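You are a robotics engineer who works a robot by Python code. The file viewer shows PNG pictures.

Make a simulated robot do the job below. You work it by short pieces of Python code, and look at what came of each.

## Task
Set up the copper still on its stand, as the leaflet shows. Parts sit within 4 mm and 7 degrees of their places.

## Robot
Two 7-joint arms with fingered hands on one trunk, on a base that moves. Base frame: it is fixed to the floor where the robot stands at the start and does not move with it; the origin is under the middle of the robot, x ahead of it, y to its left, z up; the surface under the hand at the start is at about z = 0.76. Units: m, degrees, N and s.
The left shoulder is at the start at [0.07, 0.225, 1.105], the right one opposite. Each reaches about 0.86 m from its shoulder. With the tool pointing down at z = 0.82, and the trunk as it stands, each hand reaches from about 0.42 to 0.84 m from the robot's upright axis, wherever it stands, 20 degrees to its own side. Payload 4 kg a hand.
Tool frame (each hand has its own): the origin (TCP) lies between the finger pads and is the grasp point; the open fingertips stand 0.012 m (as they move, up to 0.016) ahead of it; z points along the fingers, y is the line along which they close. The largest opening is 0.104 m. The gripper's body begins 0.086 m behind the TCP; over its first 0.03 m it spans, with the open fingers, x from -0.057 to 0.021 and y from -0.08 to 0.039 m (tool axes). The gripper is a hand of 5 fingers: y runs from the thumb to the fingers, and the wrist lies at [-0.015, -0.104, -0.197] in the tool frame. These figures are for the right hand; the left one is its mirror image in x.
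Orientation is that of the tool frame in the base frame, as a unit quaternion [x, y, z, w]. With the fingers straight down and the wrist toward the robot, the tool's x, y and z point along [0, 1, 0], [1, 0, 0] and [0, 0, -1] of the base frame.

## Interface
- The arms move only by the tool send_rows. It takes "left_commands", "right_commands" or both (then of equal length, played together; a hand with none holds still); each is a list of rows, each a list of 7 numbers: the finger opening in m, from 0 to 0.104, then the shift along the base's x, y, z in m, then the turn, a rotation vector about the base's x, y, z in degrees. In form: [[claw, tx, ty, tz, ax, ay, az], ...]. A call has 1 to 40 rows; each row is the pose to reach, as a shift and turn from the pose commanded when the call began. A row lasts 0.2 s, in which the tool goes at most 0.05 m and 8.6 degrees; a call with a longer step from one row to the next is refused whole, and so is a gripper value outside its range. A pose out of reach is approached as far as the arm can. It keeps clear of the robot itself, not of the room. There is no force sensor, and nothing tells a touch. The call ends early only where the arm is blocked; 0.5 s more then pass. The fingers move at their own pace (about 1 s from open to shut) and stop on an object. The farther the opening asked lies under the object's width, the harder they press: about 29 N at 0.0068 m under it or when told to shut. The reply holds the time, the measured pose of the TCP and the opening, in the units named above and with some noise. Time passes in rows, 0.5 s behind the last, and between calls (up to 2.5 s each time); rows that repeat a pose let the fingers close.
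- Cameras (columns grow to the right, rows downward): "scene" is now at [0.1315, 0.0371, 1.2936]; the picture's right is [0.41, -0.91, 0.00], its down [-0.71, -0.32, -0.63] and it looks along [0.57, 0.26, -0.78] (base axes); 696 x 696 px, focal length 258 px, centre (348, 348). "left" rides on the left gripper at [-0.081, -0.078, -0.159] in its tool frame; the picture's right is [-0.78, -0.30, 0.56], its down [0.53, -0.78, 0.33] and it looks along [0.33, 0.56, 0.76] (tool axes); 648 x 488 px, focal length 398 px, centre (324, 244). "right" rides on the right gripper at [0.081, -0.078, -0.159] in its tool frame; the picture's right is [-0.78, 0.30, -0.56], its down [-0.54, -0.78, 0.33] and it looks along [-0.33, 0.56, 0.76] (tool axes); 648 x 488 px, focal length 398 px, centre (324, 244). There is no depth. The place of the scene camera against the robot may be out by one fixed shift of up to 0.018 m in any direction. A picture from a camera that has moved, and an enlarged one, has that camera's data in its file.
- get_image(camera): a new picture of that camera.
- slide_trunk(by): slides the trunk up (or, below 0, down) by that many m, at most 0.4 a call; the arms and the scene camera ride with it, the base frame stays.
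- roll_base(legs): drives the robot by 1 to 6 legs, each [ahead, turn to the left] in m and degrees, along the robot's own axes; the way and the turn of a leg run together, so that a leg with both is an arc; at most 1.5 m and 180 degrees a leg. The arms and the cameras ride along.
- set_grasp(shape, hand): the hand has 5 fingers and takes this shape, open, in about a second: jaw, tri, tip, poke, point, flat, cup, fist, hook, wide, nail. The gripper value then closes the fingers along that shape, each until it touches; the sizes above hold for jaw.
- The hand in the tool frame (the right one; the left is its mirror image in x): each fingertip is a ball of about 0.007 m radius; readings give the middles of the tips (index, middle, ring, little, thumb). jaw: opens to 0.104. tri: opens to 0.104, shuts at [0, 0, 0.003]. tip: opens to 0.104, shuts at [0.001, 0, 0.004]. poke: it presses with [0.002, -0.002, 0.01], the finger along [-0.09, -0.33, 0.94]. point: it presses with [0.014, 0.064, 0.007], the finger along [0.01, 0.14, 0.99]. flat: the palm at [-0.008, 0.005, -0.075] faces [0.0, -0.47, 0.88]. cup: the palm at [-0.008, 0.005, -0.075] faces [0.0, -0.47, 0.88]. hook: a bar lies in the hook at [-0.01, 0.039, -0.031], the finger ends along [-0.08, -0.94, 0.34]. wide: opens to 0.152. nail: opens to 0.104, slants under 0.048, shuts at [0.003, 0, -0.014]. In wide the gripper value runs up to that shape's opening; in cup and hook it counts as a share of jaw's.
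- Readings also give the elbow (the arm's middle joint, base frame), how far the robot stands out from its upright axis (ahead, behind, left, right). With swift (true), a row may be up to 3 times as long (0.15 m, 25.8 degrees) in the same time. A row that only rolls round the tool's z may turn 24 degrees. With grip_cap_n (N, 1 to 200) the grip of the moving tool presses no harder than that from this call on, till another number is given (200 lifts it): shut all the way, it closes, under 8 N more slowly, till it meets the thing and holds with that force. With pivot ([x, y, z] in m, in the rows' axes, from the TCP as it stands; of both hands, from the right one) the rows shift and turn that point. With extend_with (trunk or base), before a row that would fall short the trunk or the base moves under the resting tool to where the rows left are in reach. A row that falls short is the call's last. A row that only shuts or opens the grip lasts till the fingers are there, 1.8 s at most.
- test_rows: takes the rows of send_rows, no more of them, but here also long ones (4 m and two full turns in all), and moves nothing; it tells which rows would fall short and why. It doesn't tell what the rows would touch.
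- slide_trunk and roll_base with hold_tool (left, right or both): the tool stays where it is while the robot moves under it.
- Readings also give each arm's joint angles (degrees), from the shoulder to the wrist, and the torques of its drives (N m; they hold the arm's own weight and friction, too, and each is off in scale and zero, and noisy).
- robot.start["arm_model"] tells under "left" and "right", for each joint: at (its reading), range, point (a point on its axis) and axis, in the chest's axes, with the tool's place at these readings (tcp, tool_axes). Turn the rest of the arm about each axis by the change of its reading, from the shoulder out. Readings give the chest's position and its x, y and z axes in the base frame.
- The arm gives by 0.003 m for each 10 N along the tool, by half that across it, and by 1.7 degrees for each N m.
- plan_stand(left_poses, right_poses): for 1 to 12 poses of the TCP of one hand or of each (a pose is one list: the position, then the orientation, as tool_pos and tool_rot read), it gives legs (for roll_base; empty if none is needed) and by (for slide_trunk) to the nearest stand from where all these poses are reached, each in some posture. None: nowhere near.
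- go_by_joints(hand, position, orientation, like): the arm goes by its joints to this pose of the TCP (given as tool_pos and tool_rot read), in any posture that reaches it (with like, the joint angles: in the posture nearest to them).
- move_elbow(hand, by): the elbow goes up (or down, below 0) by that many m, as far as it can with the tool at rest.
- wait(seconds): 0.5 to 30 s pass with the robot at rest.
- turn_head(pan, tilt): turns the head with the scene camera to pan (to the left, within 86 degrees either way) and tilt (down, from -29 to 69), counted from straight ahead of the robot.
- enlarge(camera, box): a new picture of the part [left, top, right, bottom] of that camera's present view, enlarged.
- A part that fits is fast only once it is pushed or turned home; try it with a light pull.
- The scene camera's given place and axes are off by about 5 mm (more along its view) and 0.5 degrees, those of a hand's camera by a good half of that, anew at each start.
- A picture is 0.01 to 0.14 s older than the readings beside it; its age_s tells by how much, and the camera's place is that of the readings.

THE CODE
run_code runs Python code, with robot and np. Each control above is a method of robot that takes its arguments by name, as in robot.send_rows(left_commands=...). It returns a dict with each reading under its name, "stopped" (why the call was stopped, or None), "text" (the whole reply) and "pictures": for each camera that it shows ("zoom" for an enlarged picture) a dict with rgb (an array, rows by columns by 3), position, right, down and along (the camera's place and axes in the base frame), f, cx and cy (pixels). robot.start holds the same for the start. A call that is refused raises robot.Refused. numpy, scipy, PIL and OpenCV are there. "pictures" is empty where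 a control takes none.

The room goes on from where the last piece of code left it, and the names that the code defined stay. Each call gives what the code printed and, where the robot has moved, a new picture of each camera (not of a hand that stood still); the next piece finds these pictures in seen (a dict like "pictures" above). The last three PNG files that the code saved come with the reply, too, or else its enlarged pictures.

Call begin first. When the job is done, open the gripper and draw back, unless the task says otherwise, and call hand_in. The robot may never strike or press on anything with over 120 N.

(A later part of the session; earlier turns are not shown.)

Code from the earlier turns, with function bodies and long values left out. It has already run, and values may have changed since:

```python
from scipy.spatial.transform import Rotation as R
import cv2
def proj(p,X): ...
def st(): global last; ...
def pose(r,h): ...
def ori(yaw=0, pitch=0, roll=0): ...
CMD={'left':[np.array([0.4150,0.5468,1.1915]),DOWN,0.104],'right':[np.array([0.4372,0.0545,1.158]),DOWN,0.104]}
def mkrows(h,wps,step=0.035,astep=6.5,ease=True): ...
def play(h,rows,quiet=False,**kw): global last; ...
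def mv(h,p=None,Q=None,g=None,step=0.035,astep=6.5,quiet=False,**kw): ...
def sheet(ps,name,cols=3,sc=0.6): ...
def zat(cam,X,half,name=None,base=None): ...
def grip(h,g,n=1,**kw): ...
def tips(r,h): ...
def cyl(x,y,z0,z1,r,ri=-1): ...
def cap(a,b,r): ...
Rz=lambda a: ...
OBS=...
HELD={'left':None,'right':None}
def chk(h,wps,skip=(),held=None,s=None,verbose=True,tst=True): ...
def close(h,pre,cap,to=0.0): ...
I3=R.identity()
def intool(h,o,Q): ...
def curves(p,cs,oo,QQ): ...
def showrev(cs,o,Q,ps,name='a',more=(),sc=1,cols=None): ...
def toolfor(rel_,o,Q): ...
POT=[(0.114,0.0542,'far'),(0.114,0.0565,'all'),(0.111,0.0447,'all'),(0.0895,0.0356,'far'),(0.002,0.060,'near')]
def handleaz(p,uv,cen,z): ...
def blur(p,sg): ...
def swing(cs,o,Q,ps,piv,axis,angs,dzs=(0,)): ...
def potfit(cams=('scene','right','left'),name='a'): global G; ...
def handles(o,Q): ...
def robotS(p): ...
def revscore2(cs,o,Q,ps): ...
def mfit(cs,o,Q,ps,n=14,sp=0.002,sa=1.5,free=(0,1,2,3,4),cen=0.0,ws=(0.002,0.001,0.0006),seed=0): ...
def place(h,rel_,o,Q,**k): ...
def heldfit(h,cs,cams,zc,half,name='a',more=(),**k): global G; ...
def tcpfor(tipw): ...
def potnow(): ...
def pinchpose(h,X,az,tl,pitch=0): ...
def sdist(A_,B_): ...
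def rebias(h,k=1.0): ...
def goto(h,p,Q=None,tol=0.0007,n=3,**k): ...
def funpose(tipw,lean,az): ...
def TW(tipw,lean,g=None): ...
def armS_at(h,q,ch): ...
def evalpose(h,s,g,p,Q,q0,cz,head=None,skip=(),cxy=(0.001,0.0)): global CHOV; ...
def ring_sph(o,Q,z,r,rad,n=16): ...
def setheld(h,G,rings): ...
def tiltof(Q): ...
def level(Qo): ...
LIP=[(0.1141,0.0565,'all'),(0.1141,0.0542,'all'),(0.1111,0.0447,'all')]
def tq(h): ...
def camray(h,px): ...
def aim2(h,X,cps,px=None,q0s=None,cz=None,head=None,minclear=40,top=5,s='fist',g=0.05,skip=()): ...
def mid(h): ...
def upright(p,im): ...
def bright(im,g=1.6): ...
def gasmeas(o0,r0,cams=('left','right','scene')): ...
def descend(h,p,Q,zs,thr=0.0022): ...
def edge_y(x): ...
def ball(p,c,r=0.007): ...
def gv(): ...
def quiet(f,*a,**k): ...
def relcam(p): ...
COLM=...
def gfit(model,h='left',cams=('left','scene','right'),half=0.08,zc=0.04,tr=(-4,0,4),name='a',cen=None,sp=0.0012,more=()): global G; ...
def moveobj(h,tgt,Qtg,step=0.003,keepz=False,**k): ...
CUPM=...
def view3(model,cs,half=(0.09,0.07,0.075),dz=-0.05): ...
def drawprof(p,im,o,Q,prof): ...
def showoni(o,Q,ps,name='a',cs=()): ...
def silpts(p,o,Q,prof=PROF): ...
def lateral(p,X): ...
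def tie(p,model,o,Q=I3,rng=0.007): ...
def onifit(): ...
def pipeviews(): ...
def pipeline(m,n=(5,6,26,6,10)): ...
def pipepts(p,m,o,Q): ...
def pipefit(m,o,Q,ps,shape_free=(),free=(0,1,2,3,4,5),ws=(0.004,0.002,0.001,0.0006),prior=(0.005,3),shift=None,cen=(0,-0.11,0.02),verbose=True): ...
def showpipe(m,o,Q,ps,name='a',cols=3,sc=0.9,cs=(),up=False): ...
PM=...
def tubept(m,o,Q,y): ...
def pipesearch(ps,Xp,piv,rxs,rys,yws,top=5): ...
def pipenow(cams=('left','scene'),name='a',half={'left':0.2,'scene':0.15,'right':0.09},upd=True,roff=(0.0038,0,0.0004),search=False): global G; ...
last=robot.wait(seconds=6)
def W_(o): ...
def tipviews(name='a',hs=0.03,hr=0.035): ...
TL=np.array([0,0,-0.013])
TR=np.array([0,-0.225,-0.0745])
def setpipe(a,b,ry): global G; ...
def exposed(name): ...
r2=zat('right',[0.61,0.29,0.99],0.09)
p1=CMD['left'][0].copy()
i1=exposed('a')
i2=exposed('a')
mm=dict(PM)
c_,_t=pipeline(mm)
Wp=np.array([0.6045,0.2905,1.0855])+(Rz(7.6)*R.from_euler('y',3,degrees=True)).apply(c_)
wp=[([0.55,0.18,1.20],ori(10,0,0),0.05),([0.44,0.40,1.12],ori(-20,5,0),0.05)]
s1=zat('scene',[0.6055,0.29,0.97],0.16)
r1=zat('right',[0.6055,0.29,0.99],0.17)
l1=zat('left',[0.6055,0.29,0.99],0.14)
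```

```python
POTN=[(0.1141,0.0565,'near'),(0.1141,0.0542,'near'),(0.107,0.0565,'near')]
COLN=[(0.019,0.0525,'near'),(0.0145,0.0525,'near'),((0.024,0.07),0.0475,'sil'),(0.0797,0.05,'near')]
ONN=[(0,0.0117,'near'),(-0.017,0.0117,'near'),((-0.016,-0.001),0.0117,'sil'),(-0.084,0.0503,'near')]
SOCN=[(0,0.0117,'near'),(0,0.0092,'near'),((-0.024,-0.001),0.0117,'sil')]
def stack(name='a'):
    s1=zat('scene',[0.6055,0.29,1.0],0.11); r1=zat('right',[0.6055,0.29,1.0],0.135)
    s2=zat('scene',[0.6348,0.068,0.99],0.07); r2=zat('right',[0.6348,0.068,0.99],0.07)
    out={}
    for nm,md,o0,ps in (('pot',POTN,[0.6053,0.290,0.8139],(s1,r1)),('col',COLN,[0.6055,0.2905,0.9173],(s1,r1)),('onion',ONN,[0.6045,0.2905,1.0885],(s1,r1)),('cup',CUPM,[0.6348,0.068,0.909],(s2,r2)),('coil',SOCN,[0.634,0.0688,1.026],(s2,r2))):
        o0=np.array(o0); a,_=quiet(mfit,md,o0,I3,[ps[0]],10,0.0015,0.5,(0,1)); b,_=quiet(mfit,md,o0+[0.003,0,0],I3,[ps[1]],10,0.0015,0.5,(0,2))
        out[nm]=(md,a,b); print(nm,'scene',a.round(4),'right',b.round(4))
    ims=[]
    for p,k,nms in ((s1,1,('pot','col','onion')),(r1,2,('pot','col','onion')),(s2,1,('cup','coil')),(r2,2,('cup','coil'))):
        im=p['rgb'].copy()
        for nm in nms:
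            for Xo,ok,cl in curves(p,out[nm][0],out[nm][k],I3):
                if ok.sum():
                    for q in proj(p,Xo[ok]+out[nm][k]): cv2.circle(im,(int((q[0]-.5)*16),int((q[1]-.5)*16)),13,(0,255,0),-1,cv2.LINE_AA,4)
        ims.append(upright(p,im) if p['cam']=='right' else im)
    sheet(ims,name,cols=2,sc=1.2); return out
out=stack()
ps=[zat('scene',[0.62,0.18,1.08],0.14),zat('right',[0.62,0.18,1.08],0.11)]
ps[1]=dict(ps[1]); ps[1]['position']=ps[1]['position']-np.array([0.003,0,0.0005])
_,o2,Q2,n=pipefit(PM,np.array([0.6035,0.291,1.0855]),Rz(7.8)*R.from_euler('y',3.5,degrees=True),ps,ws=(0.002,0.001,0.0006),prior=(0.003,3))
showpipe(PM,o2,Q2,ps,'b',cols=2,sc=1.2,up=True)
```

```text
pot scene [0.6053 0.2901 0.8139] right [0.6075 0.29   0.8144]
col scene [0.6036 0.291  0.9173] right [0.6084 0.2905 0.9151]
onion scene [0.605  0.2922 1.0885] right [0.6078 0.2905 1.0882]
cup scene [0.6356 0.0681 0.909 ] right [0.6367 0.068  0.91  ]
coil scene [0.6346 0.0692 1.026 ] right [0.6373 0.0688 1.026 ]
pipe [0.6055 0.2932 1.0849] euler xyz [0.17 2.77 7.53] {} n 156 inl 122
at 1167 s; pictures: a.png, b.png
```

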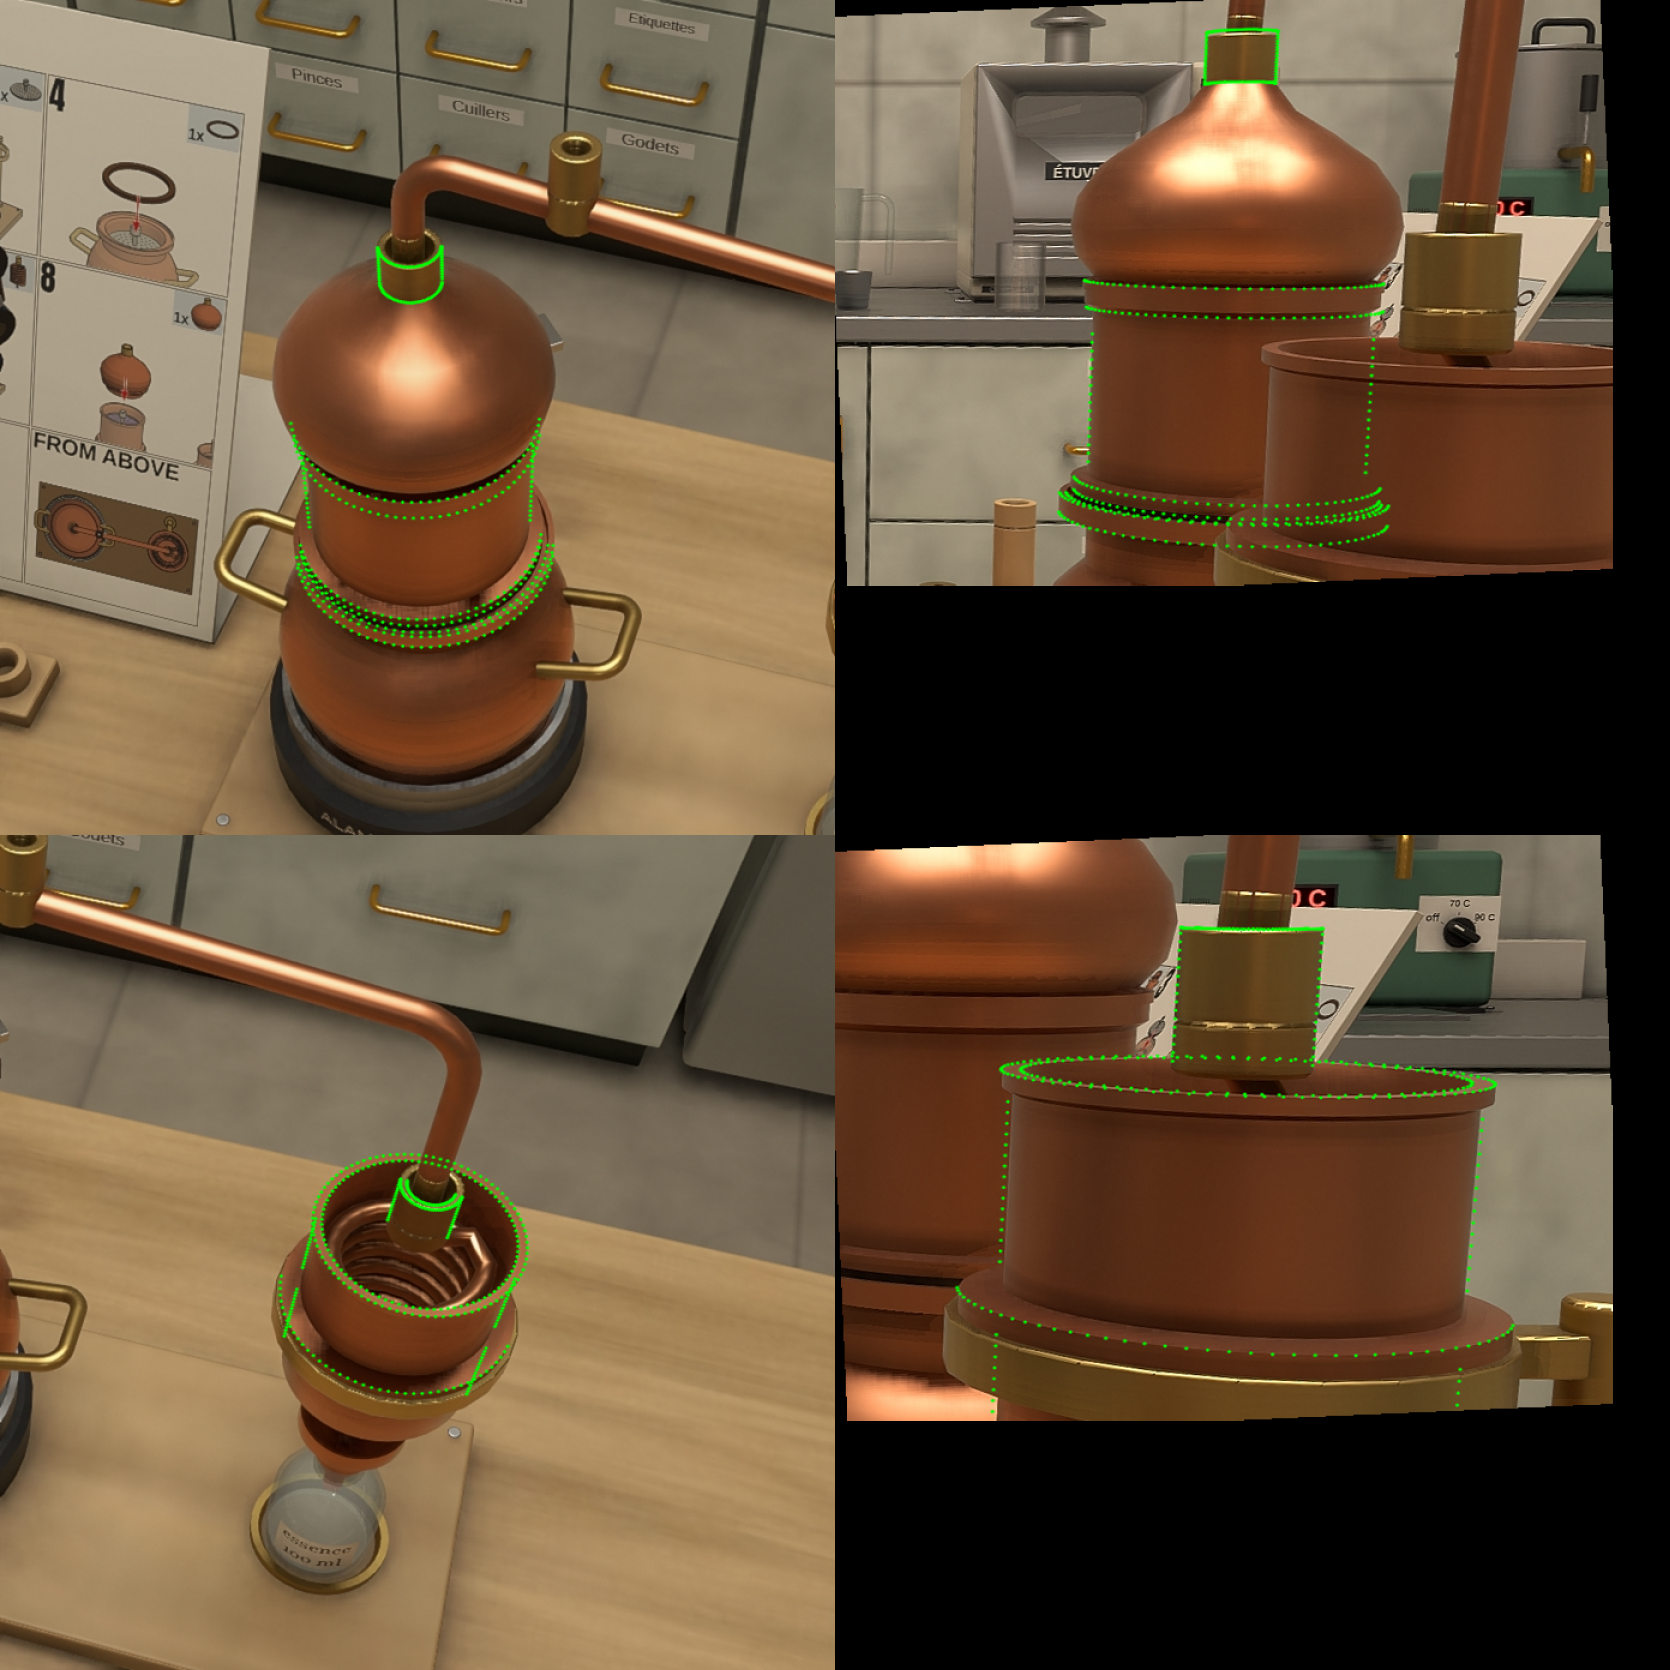

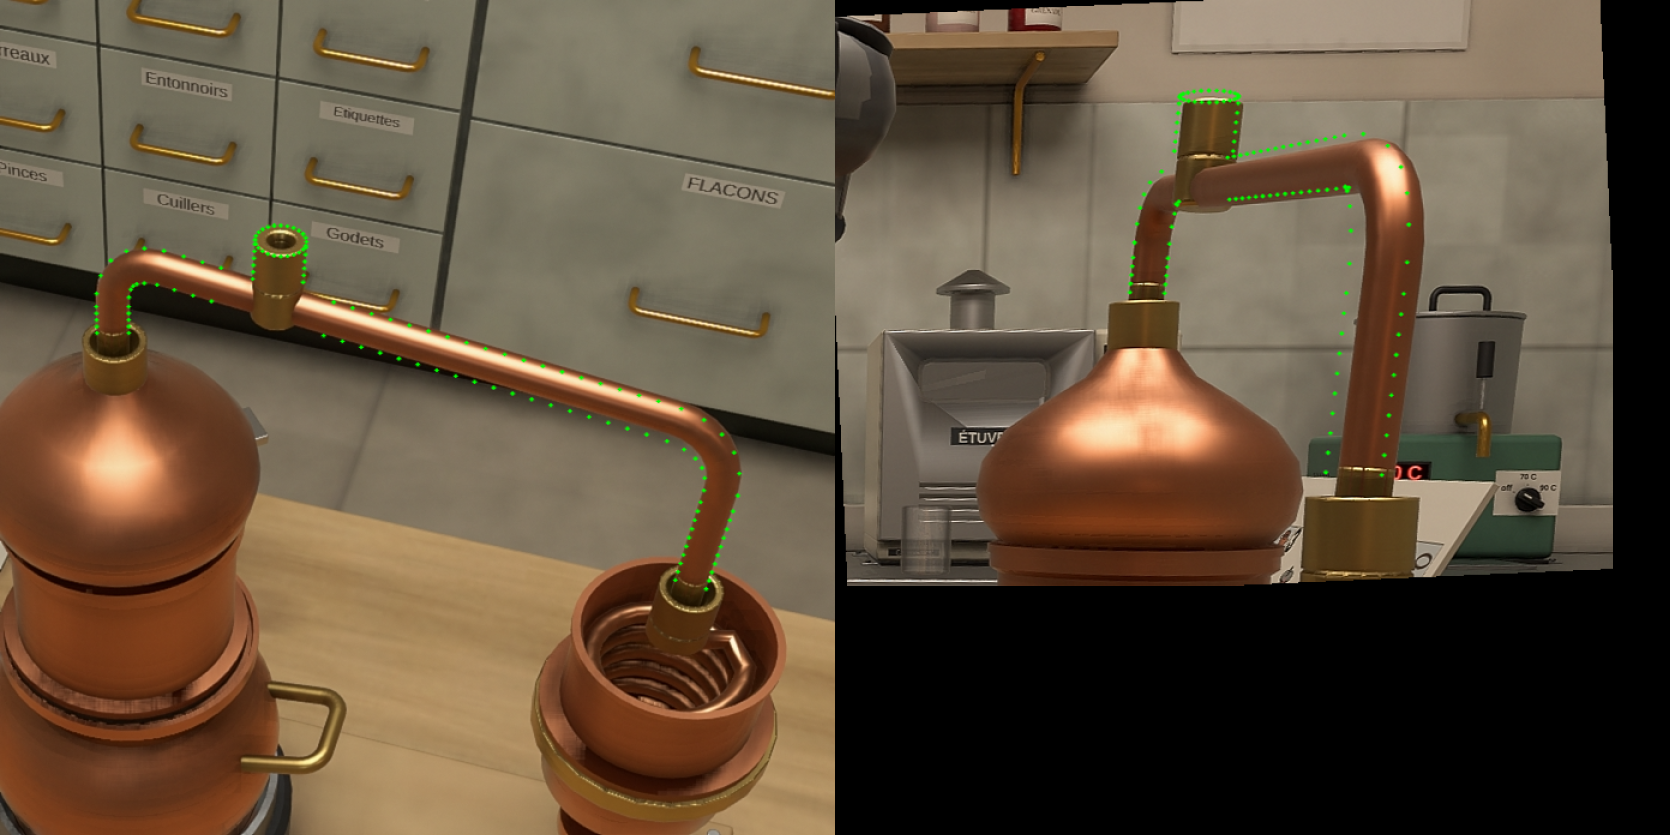

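```python
def pipestate(name='b',roff=(0.002,0,0.0004),more=()):
    ps=[zat('scene',[0.62,0.18,1.08],0.14),zat('right',[0.62,0.18,1.08],0.11)]
    ps[1]=dict(ps[1]); ps[1]['position']=ps[1]['position']-np.array(roff); ps+=list(more)
    res=[]
    for ry in (-3,-1.5,0,1.5,3,4.5):
        for dx in (-0.001,0.001):
            Q=Rz(7.5)*R.from_euler('y',ry,degrees=True); a=np.array([0.6053+dx,0.292,1.072]); b=np.array([0.6347+dx,0.069,1.0105])
            ax=(a-b)/np.linalg.norm(a-b); Q=R.from_rotvec(ax*np.radians(ry)/ax[1])*Rz(7.5)
            try: res.append(pipefit(PM,a-Q.apply(TL),Q,ps,ws=(0.0015,0.001,0.0006),prior=(0.003,3),verbose=False))
            except Exception: pass
    res.sort(key=lambda r:-r[3])
    for r_ in res[:3]:
        _,o,Q,n=r_; print(n,'tips',(o+Q.apply(TL)).round(4),(o+Q.apply(TR)).round(4),'well',(o+Q.apply([0,PM['wy'],PM['wz']])).round(4),'tilt',tiltof(Q))
    _,o,Q,n=res[0]; showpipe(PM,o,Q,ps,name,cols=len(ps),sc=1.2 if len(ps)<3 else 0.9,up=True); return o,Q
o2,Q2=pipestate()
print('nominal well',np.array([0.6056,0.2915,1.085])+Rz(7.45).apply([0,PM['wy'],PM['wz']]))
```

```text
210 tips [0.6052 0.2933 1.0699] [0.6346 0.0701 1.009 ] well [0.6189 0.2347 1.1413] tilt [3.8 0.7]
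207 tips [0.6052 0.2933 1.0699] [0.6346 0.0701 1.0091] well [0.6189 0.2347 1.1413] tilt [3.8 0.7]
172 tips [0.6055 0.2933 1.0701] [0.6349 0.07   1.0095] well [0.6185 0.2347 1.1416] tilt [3.4 0.7]
nominal well [0.6134 0.2318 1.1434]
at 1167 s; pictures: b.png
```

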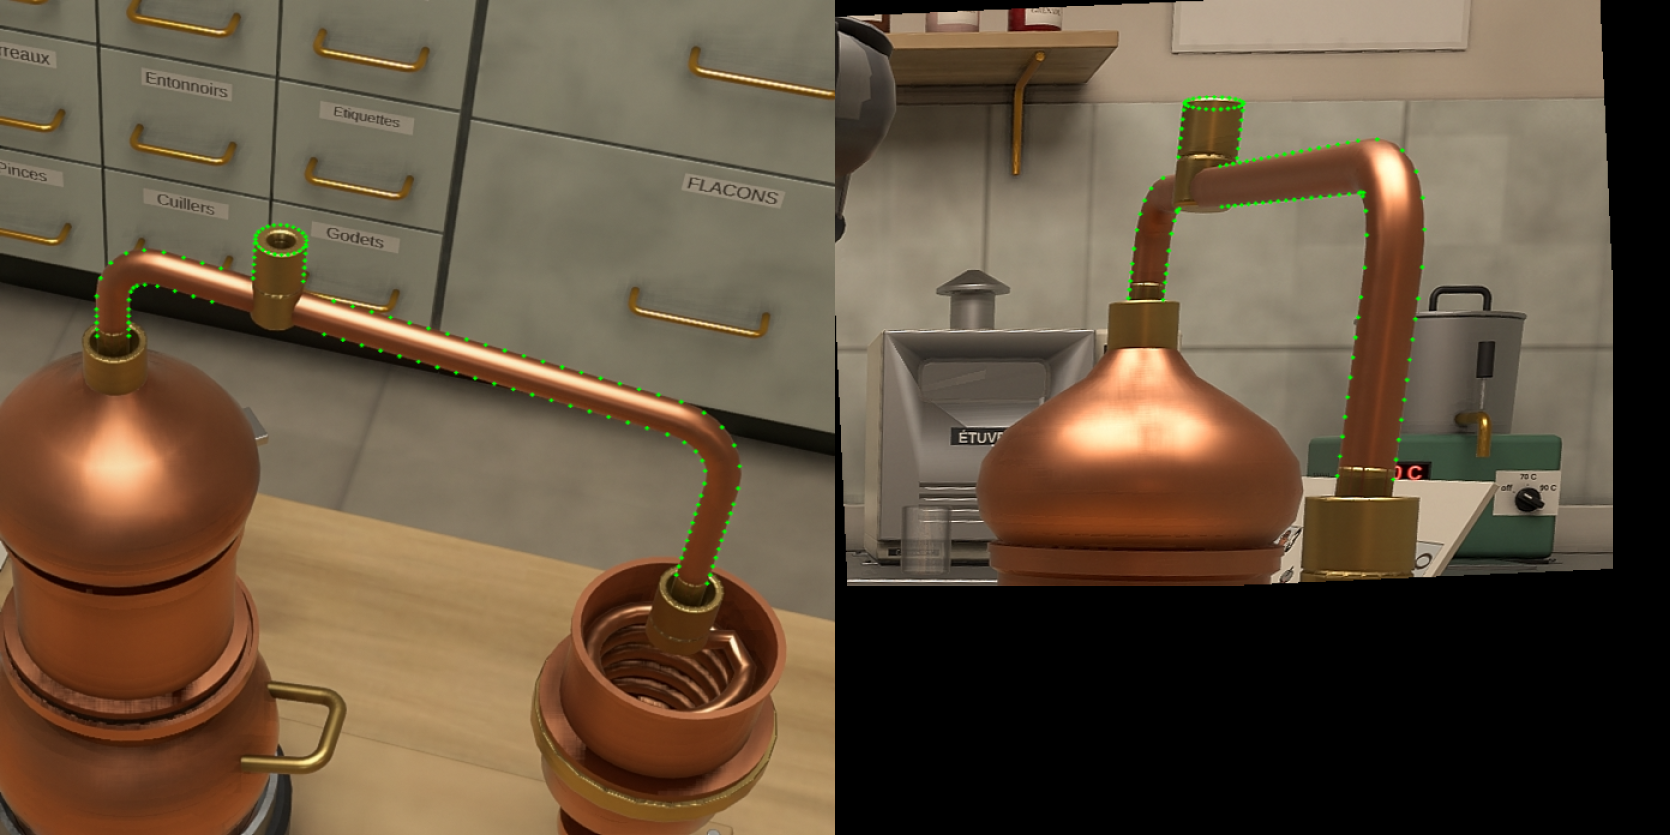

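```python
Ww=o2+Q2.apply([0,PM['wy'],PM['wz']])
Wp=o2+Q2.apply(pipeline(PM)[0]); OBS['pipe']=[cap(a,b,0.006) for a,b in zip(Wp[:-1:3],Wp[3::3])]+[cyl(Ww[0]-0.001,Ww[1],1.11,Ww[2],0.009)]
Qw=ori(7.5,0,0); pw=Ww+[-0.0006,0,-0.0055]
wp=[([0.52,0.32,1.19],ori(0,2,0),0.04),(pw+[0,0,0.04],Qw,0.04),(pw,Qw,0.036)]
chk('left',wp)
play('left',mkrows('left',wp[:2]),quiet=True); st()
WELL=[(0,0.0087,'all'),(0,0.0055,'all'),((-0.016,-0.001),0.0087,'sil')]
pl=zat('left',Ww,0.035); a,_=quiet(mfit,WELL,Ww,Q2,[pl],8,0.0015,0.5,(0,1)); print(a)
goto('left',pw,Qw,step=0.008,g=0.036); st()
ps=[zat('left',Ww,0.035),zat('right',Ww,0.05)]
a,_=quiet(mfit,WELL,Ww,Q2,ps[:1],8,0.0015,0.5,(0,1)); print(a); t=tips(last,'left'); print(t[[0,1,4]])
showrev(WELL,a,Q2,ps,'a')
```

```text
[0.52 0.32 1.19] hand [(84, 'pipe'), (102, 'onion'), (154, 'col')] arm [(283, 'pipe')] held [] ik 0.0 [ 65  55 -54 113  56 -79  41]
[0.618 0.235 1.176] hand [(27, 'pipe'), (81, 'onion'), (160, 'basket')] arm [(205, 'pipe')] held [] ik 0.0 [ 72  31 -61  91  45 -84  48]
[0.618 0.235 1.136] hand [(9, 'pipe'), (56, 'onion'), (124, 'col')] arm [(168, 'pipe')] held [] ik 0.0 [ 68  31 -63  90  43 -80  50]
every row is in reach
[0.6175 0.2334 1.1413]
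left pos [0.6188 0.2338 1.1354] err mm [ 0.5 -0.9 -0.4] deg [ 0.    0.   -0.12] gap 0.037 q [68.8, 31.0, -63.9, 90.1, 43.0, -79.9, 49.7] trunk 1.3594 stop None
[0.6177 0.2337 1.1413]
[[0.6437 0.2293 1.1312]
 [0.6443 0.2453 1.1307]
 [0.5928 0.2304 1.1316]]
at 1175 s; pictures: scene, left, a.png
```

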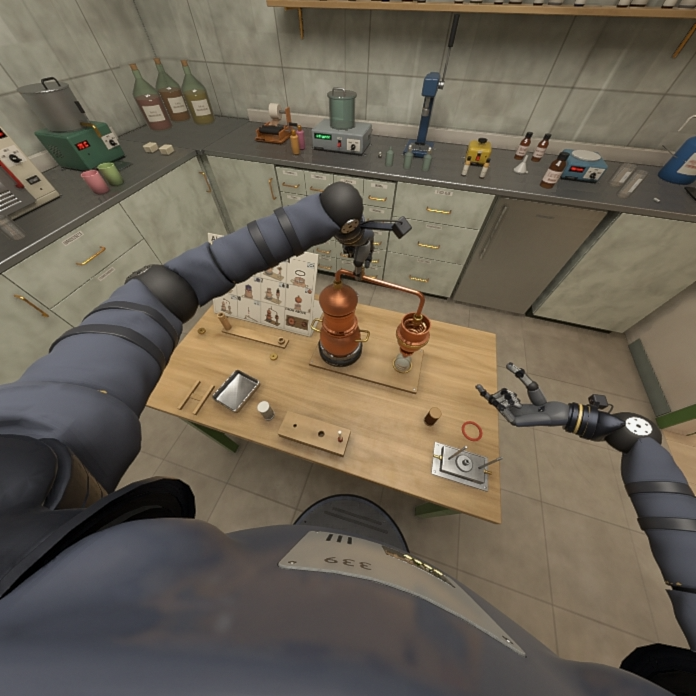

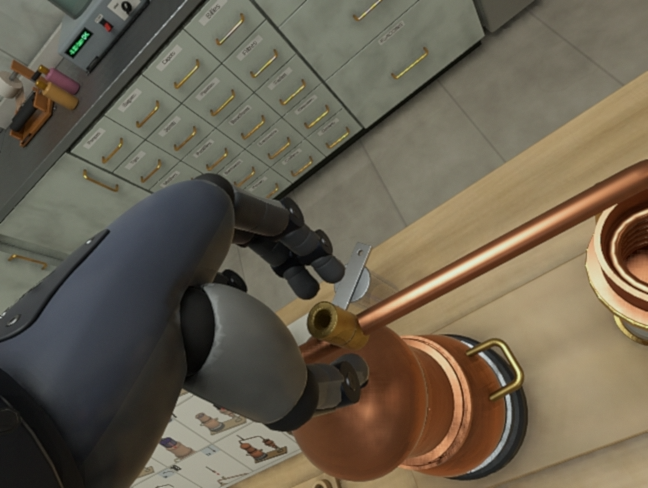

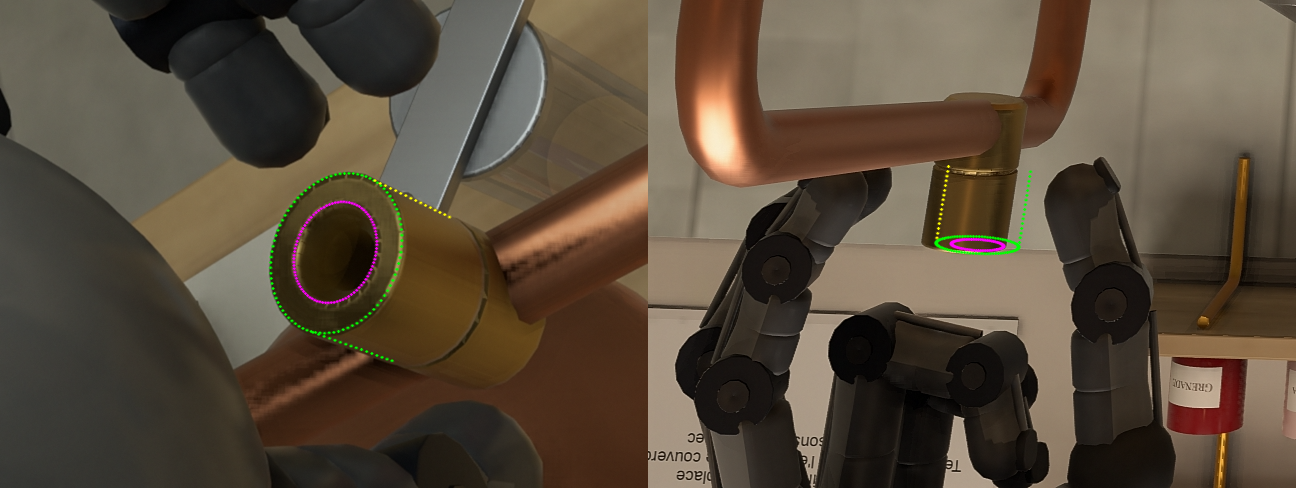

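```python
close('left',0.02,5)
o3,Q3=pipestate('a')
a=o3+Q3.apply(TL); b=o3+Q3.apply(TR)
G=intool('left',o3,Q3)
Qf=Rz(7.48)*R.from_euler('x',0.1,degrees=True); of=np.array([0.6053,0.2915,a[2]])-Qf.apply(TL)
p_,Q_=toolfor(G,of,Qf); print(p_-pose(last,'left')[0],(Q_*CMD['left'][1].inv()).as_rotvec(degrees=True))
mv('left',p_+(CMD['left'][0]-pose(last,'left')[0])*[0,0,1],Q_,step=0.0015,astep=1); st(); print(tq('left'))
o4,Q4=pipestate('b')
```

```text
left pos [0.6188 0.2337 1.1352] err mm [ 0.5 -1.  -0.6] deg [ 0.    0.   -0.12] gap 0.0114 q [68.8, 31.0, -63.9, 90.1, 43.0, -79.8, 49.7] trunk 1.3594 stop None
[[-0.0076, 0.0124, 0.004], [0.0094, 0.011, 0.0038], [0.0247, -0.0064, -0.0619], [0.036, -0.0065, -0.0686], [0.0, -0.0137, 0.003]]
200 tips [0.6045 0.2929 1.0702] [0.6344 0.0697 1.0093] well [0.622  0.2348 1.1413] tilt [6.2 1.1]
150 tips [0.6049 0.2929 1.0708] [0.6351 0.0698 1.0097] well [0.6211 0.2346 1.1419] tilt [5.3 0.9]
126 tips [0.6058 0.2931 1.0714] [0.6356 0.0705 1.0081] well [0.6194 0.2336 1.1422] tilt [3.7 0.1]
[-0.0082 -0.0029 -0.    ] [ 1.0725 -6.2455 -1.9932]
left pos [0.6107 0.2298 1.1356] err mm [ 0.1 -1.  -0.2] deg [-0.2   0.13  0.25] gap 0.0114 q [66.1, 34.0, -64.3, 97.3, 37.2, -77.0, 53.0] trunk 1.3594 stop None
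[15.78  1.71  8.4   2.29 -0.49  0.88  0.06]
190 tips [0.6056 0.2911 1.0704] [0.6355 0.0681 1.0087] well [0.6124 0.2312 1.1418] tilt [-0.8 -0.2]
187 tips [0.6055 0.291  1.0703] [0.6353 0.068  1.0087] well [0.6126 0.2313 1.1417] tilt [-0.6 -0.1]
186 tips [0.6056 0.2911 1.0703] [0.6355 0.0681 1.0087] well [0.6124 0.2312 1.1417] tilt [-0.8 -0.1]
at 1181 s; pictures: scene, left, a.png, b.png
```

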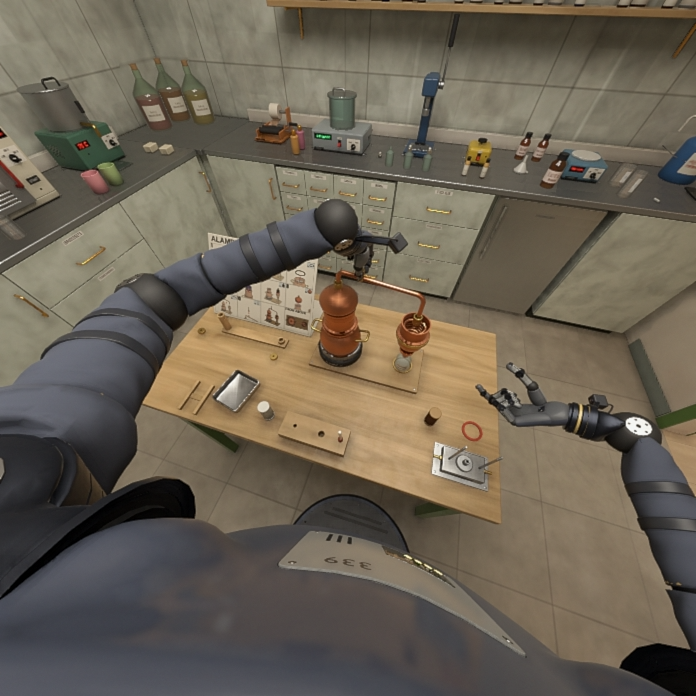

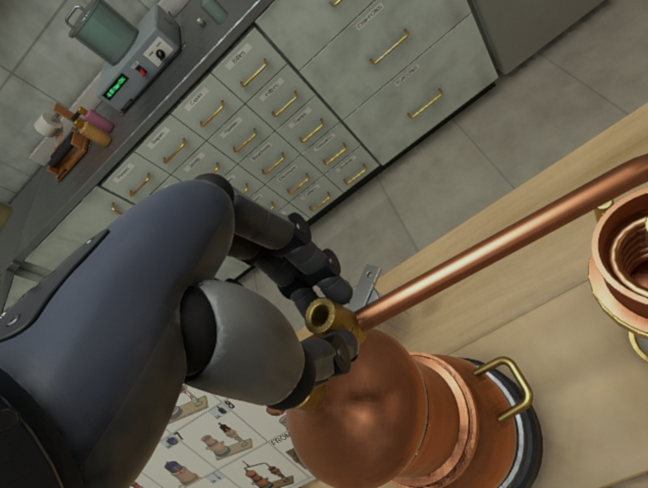

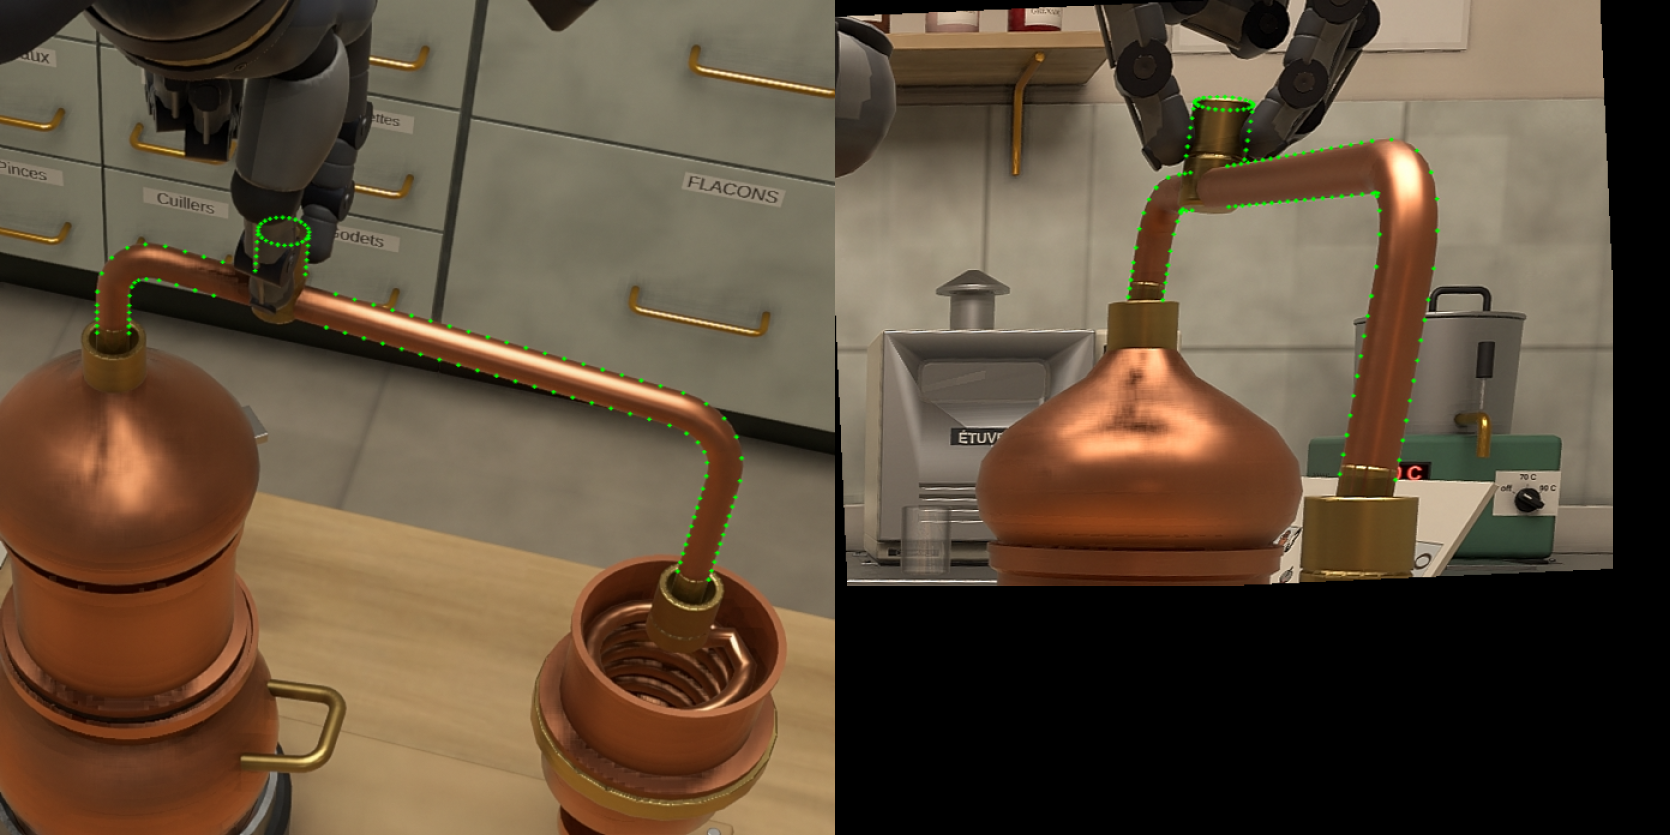

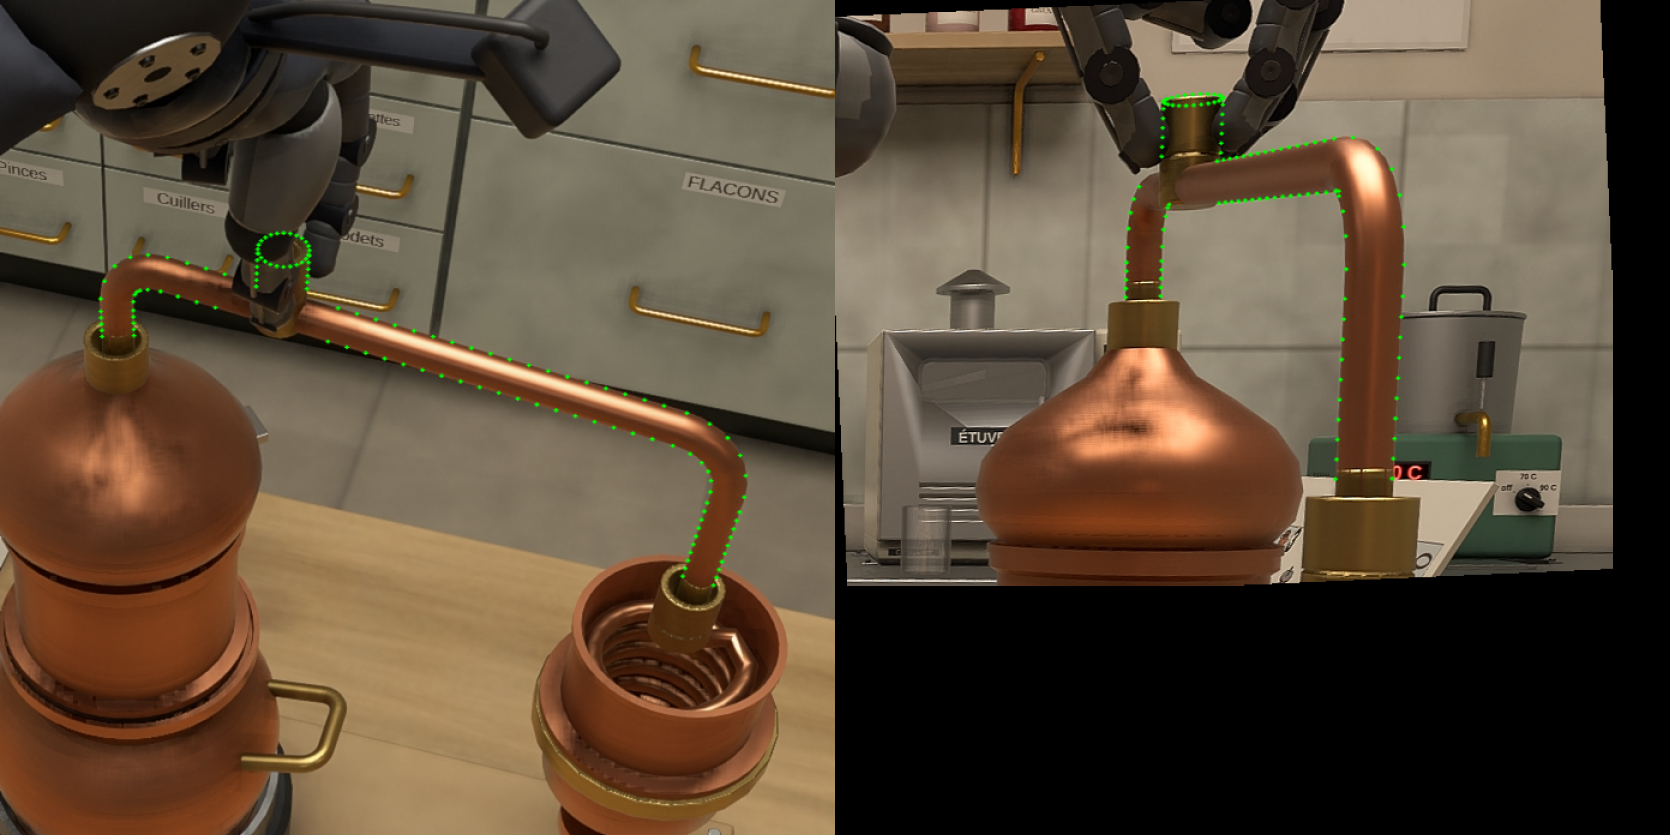

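```python
grip('left',0.014,n=2,grip_cap_n=2); grip('left',0.02,n=2); grip('left',0.036,n=2); st()
o5,Q5=pipestate('a')
p1=CMD['left'][0].copy(); mv('left',p1+[0,0,0.045],step=0.01); last=robot.wait(seconds=3)
o5,Q5=pipestate('b')
```

```text
206 tips [0.6055 0.2912 1.0698] [0.6358 0.0681 1.0088] well [0.6139 0.2318 1.1414] tilt [0.2 0.1]
204 tips [0.6056 0.2912 1.0699] [0.6358 0.0682 1.0088] well [0.6138 0.2318 1.1414] tilt [0.1 0.1]
199 tips [0.6055 0.2912 1.0699] [0.6358 0.0682 1.0088] well [0.6138 0.2317 1.1414] tilt [0.1 0.1]
left pos [0.6115 0.2307 1.1809] err mm [ 0.9 -0.1  0.1] deg [ 0.06 -0.26  0.34] gap 0.0331 q [71.0, 33.8, -62.9, 98.0, 40.9, -81.1, 51.9] trunk 1.3601 stop None
222 tips [0.6056 0.2912 1.0697] [0.6358 0.0681 1.0088] well [0.6139 0.2318 1.1413] tilt [0.1 0.2]
218 tips [0.6056 0.2912 1.0698] [0.6358 0.0681 1.0088] well [0.6139 0.2318 1.1413] tilt [0.2 0.2]
204 tips [0.6056 0.2912 1.0698] [0.6359 0.0681 1.0088] well [0.6138 0.2318 1.1414] tilt [0.1 0.1]
at 1189 s; pictures: scene, left, a.png, b.png
```

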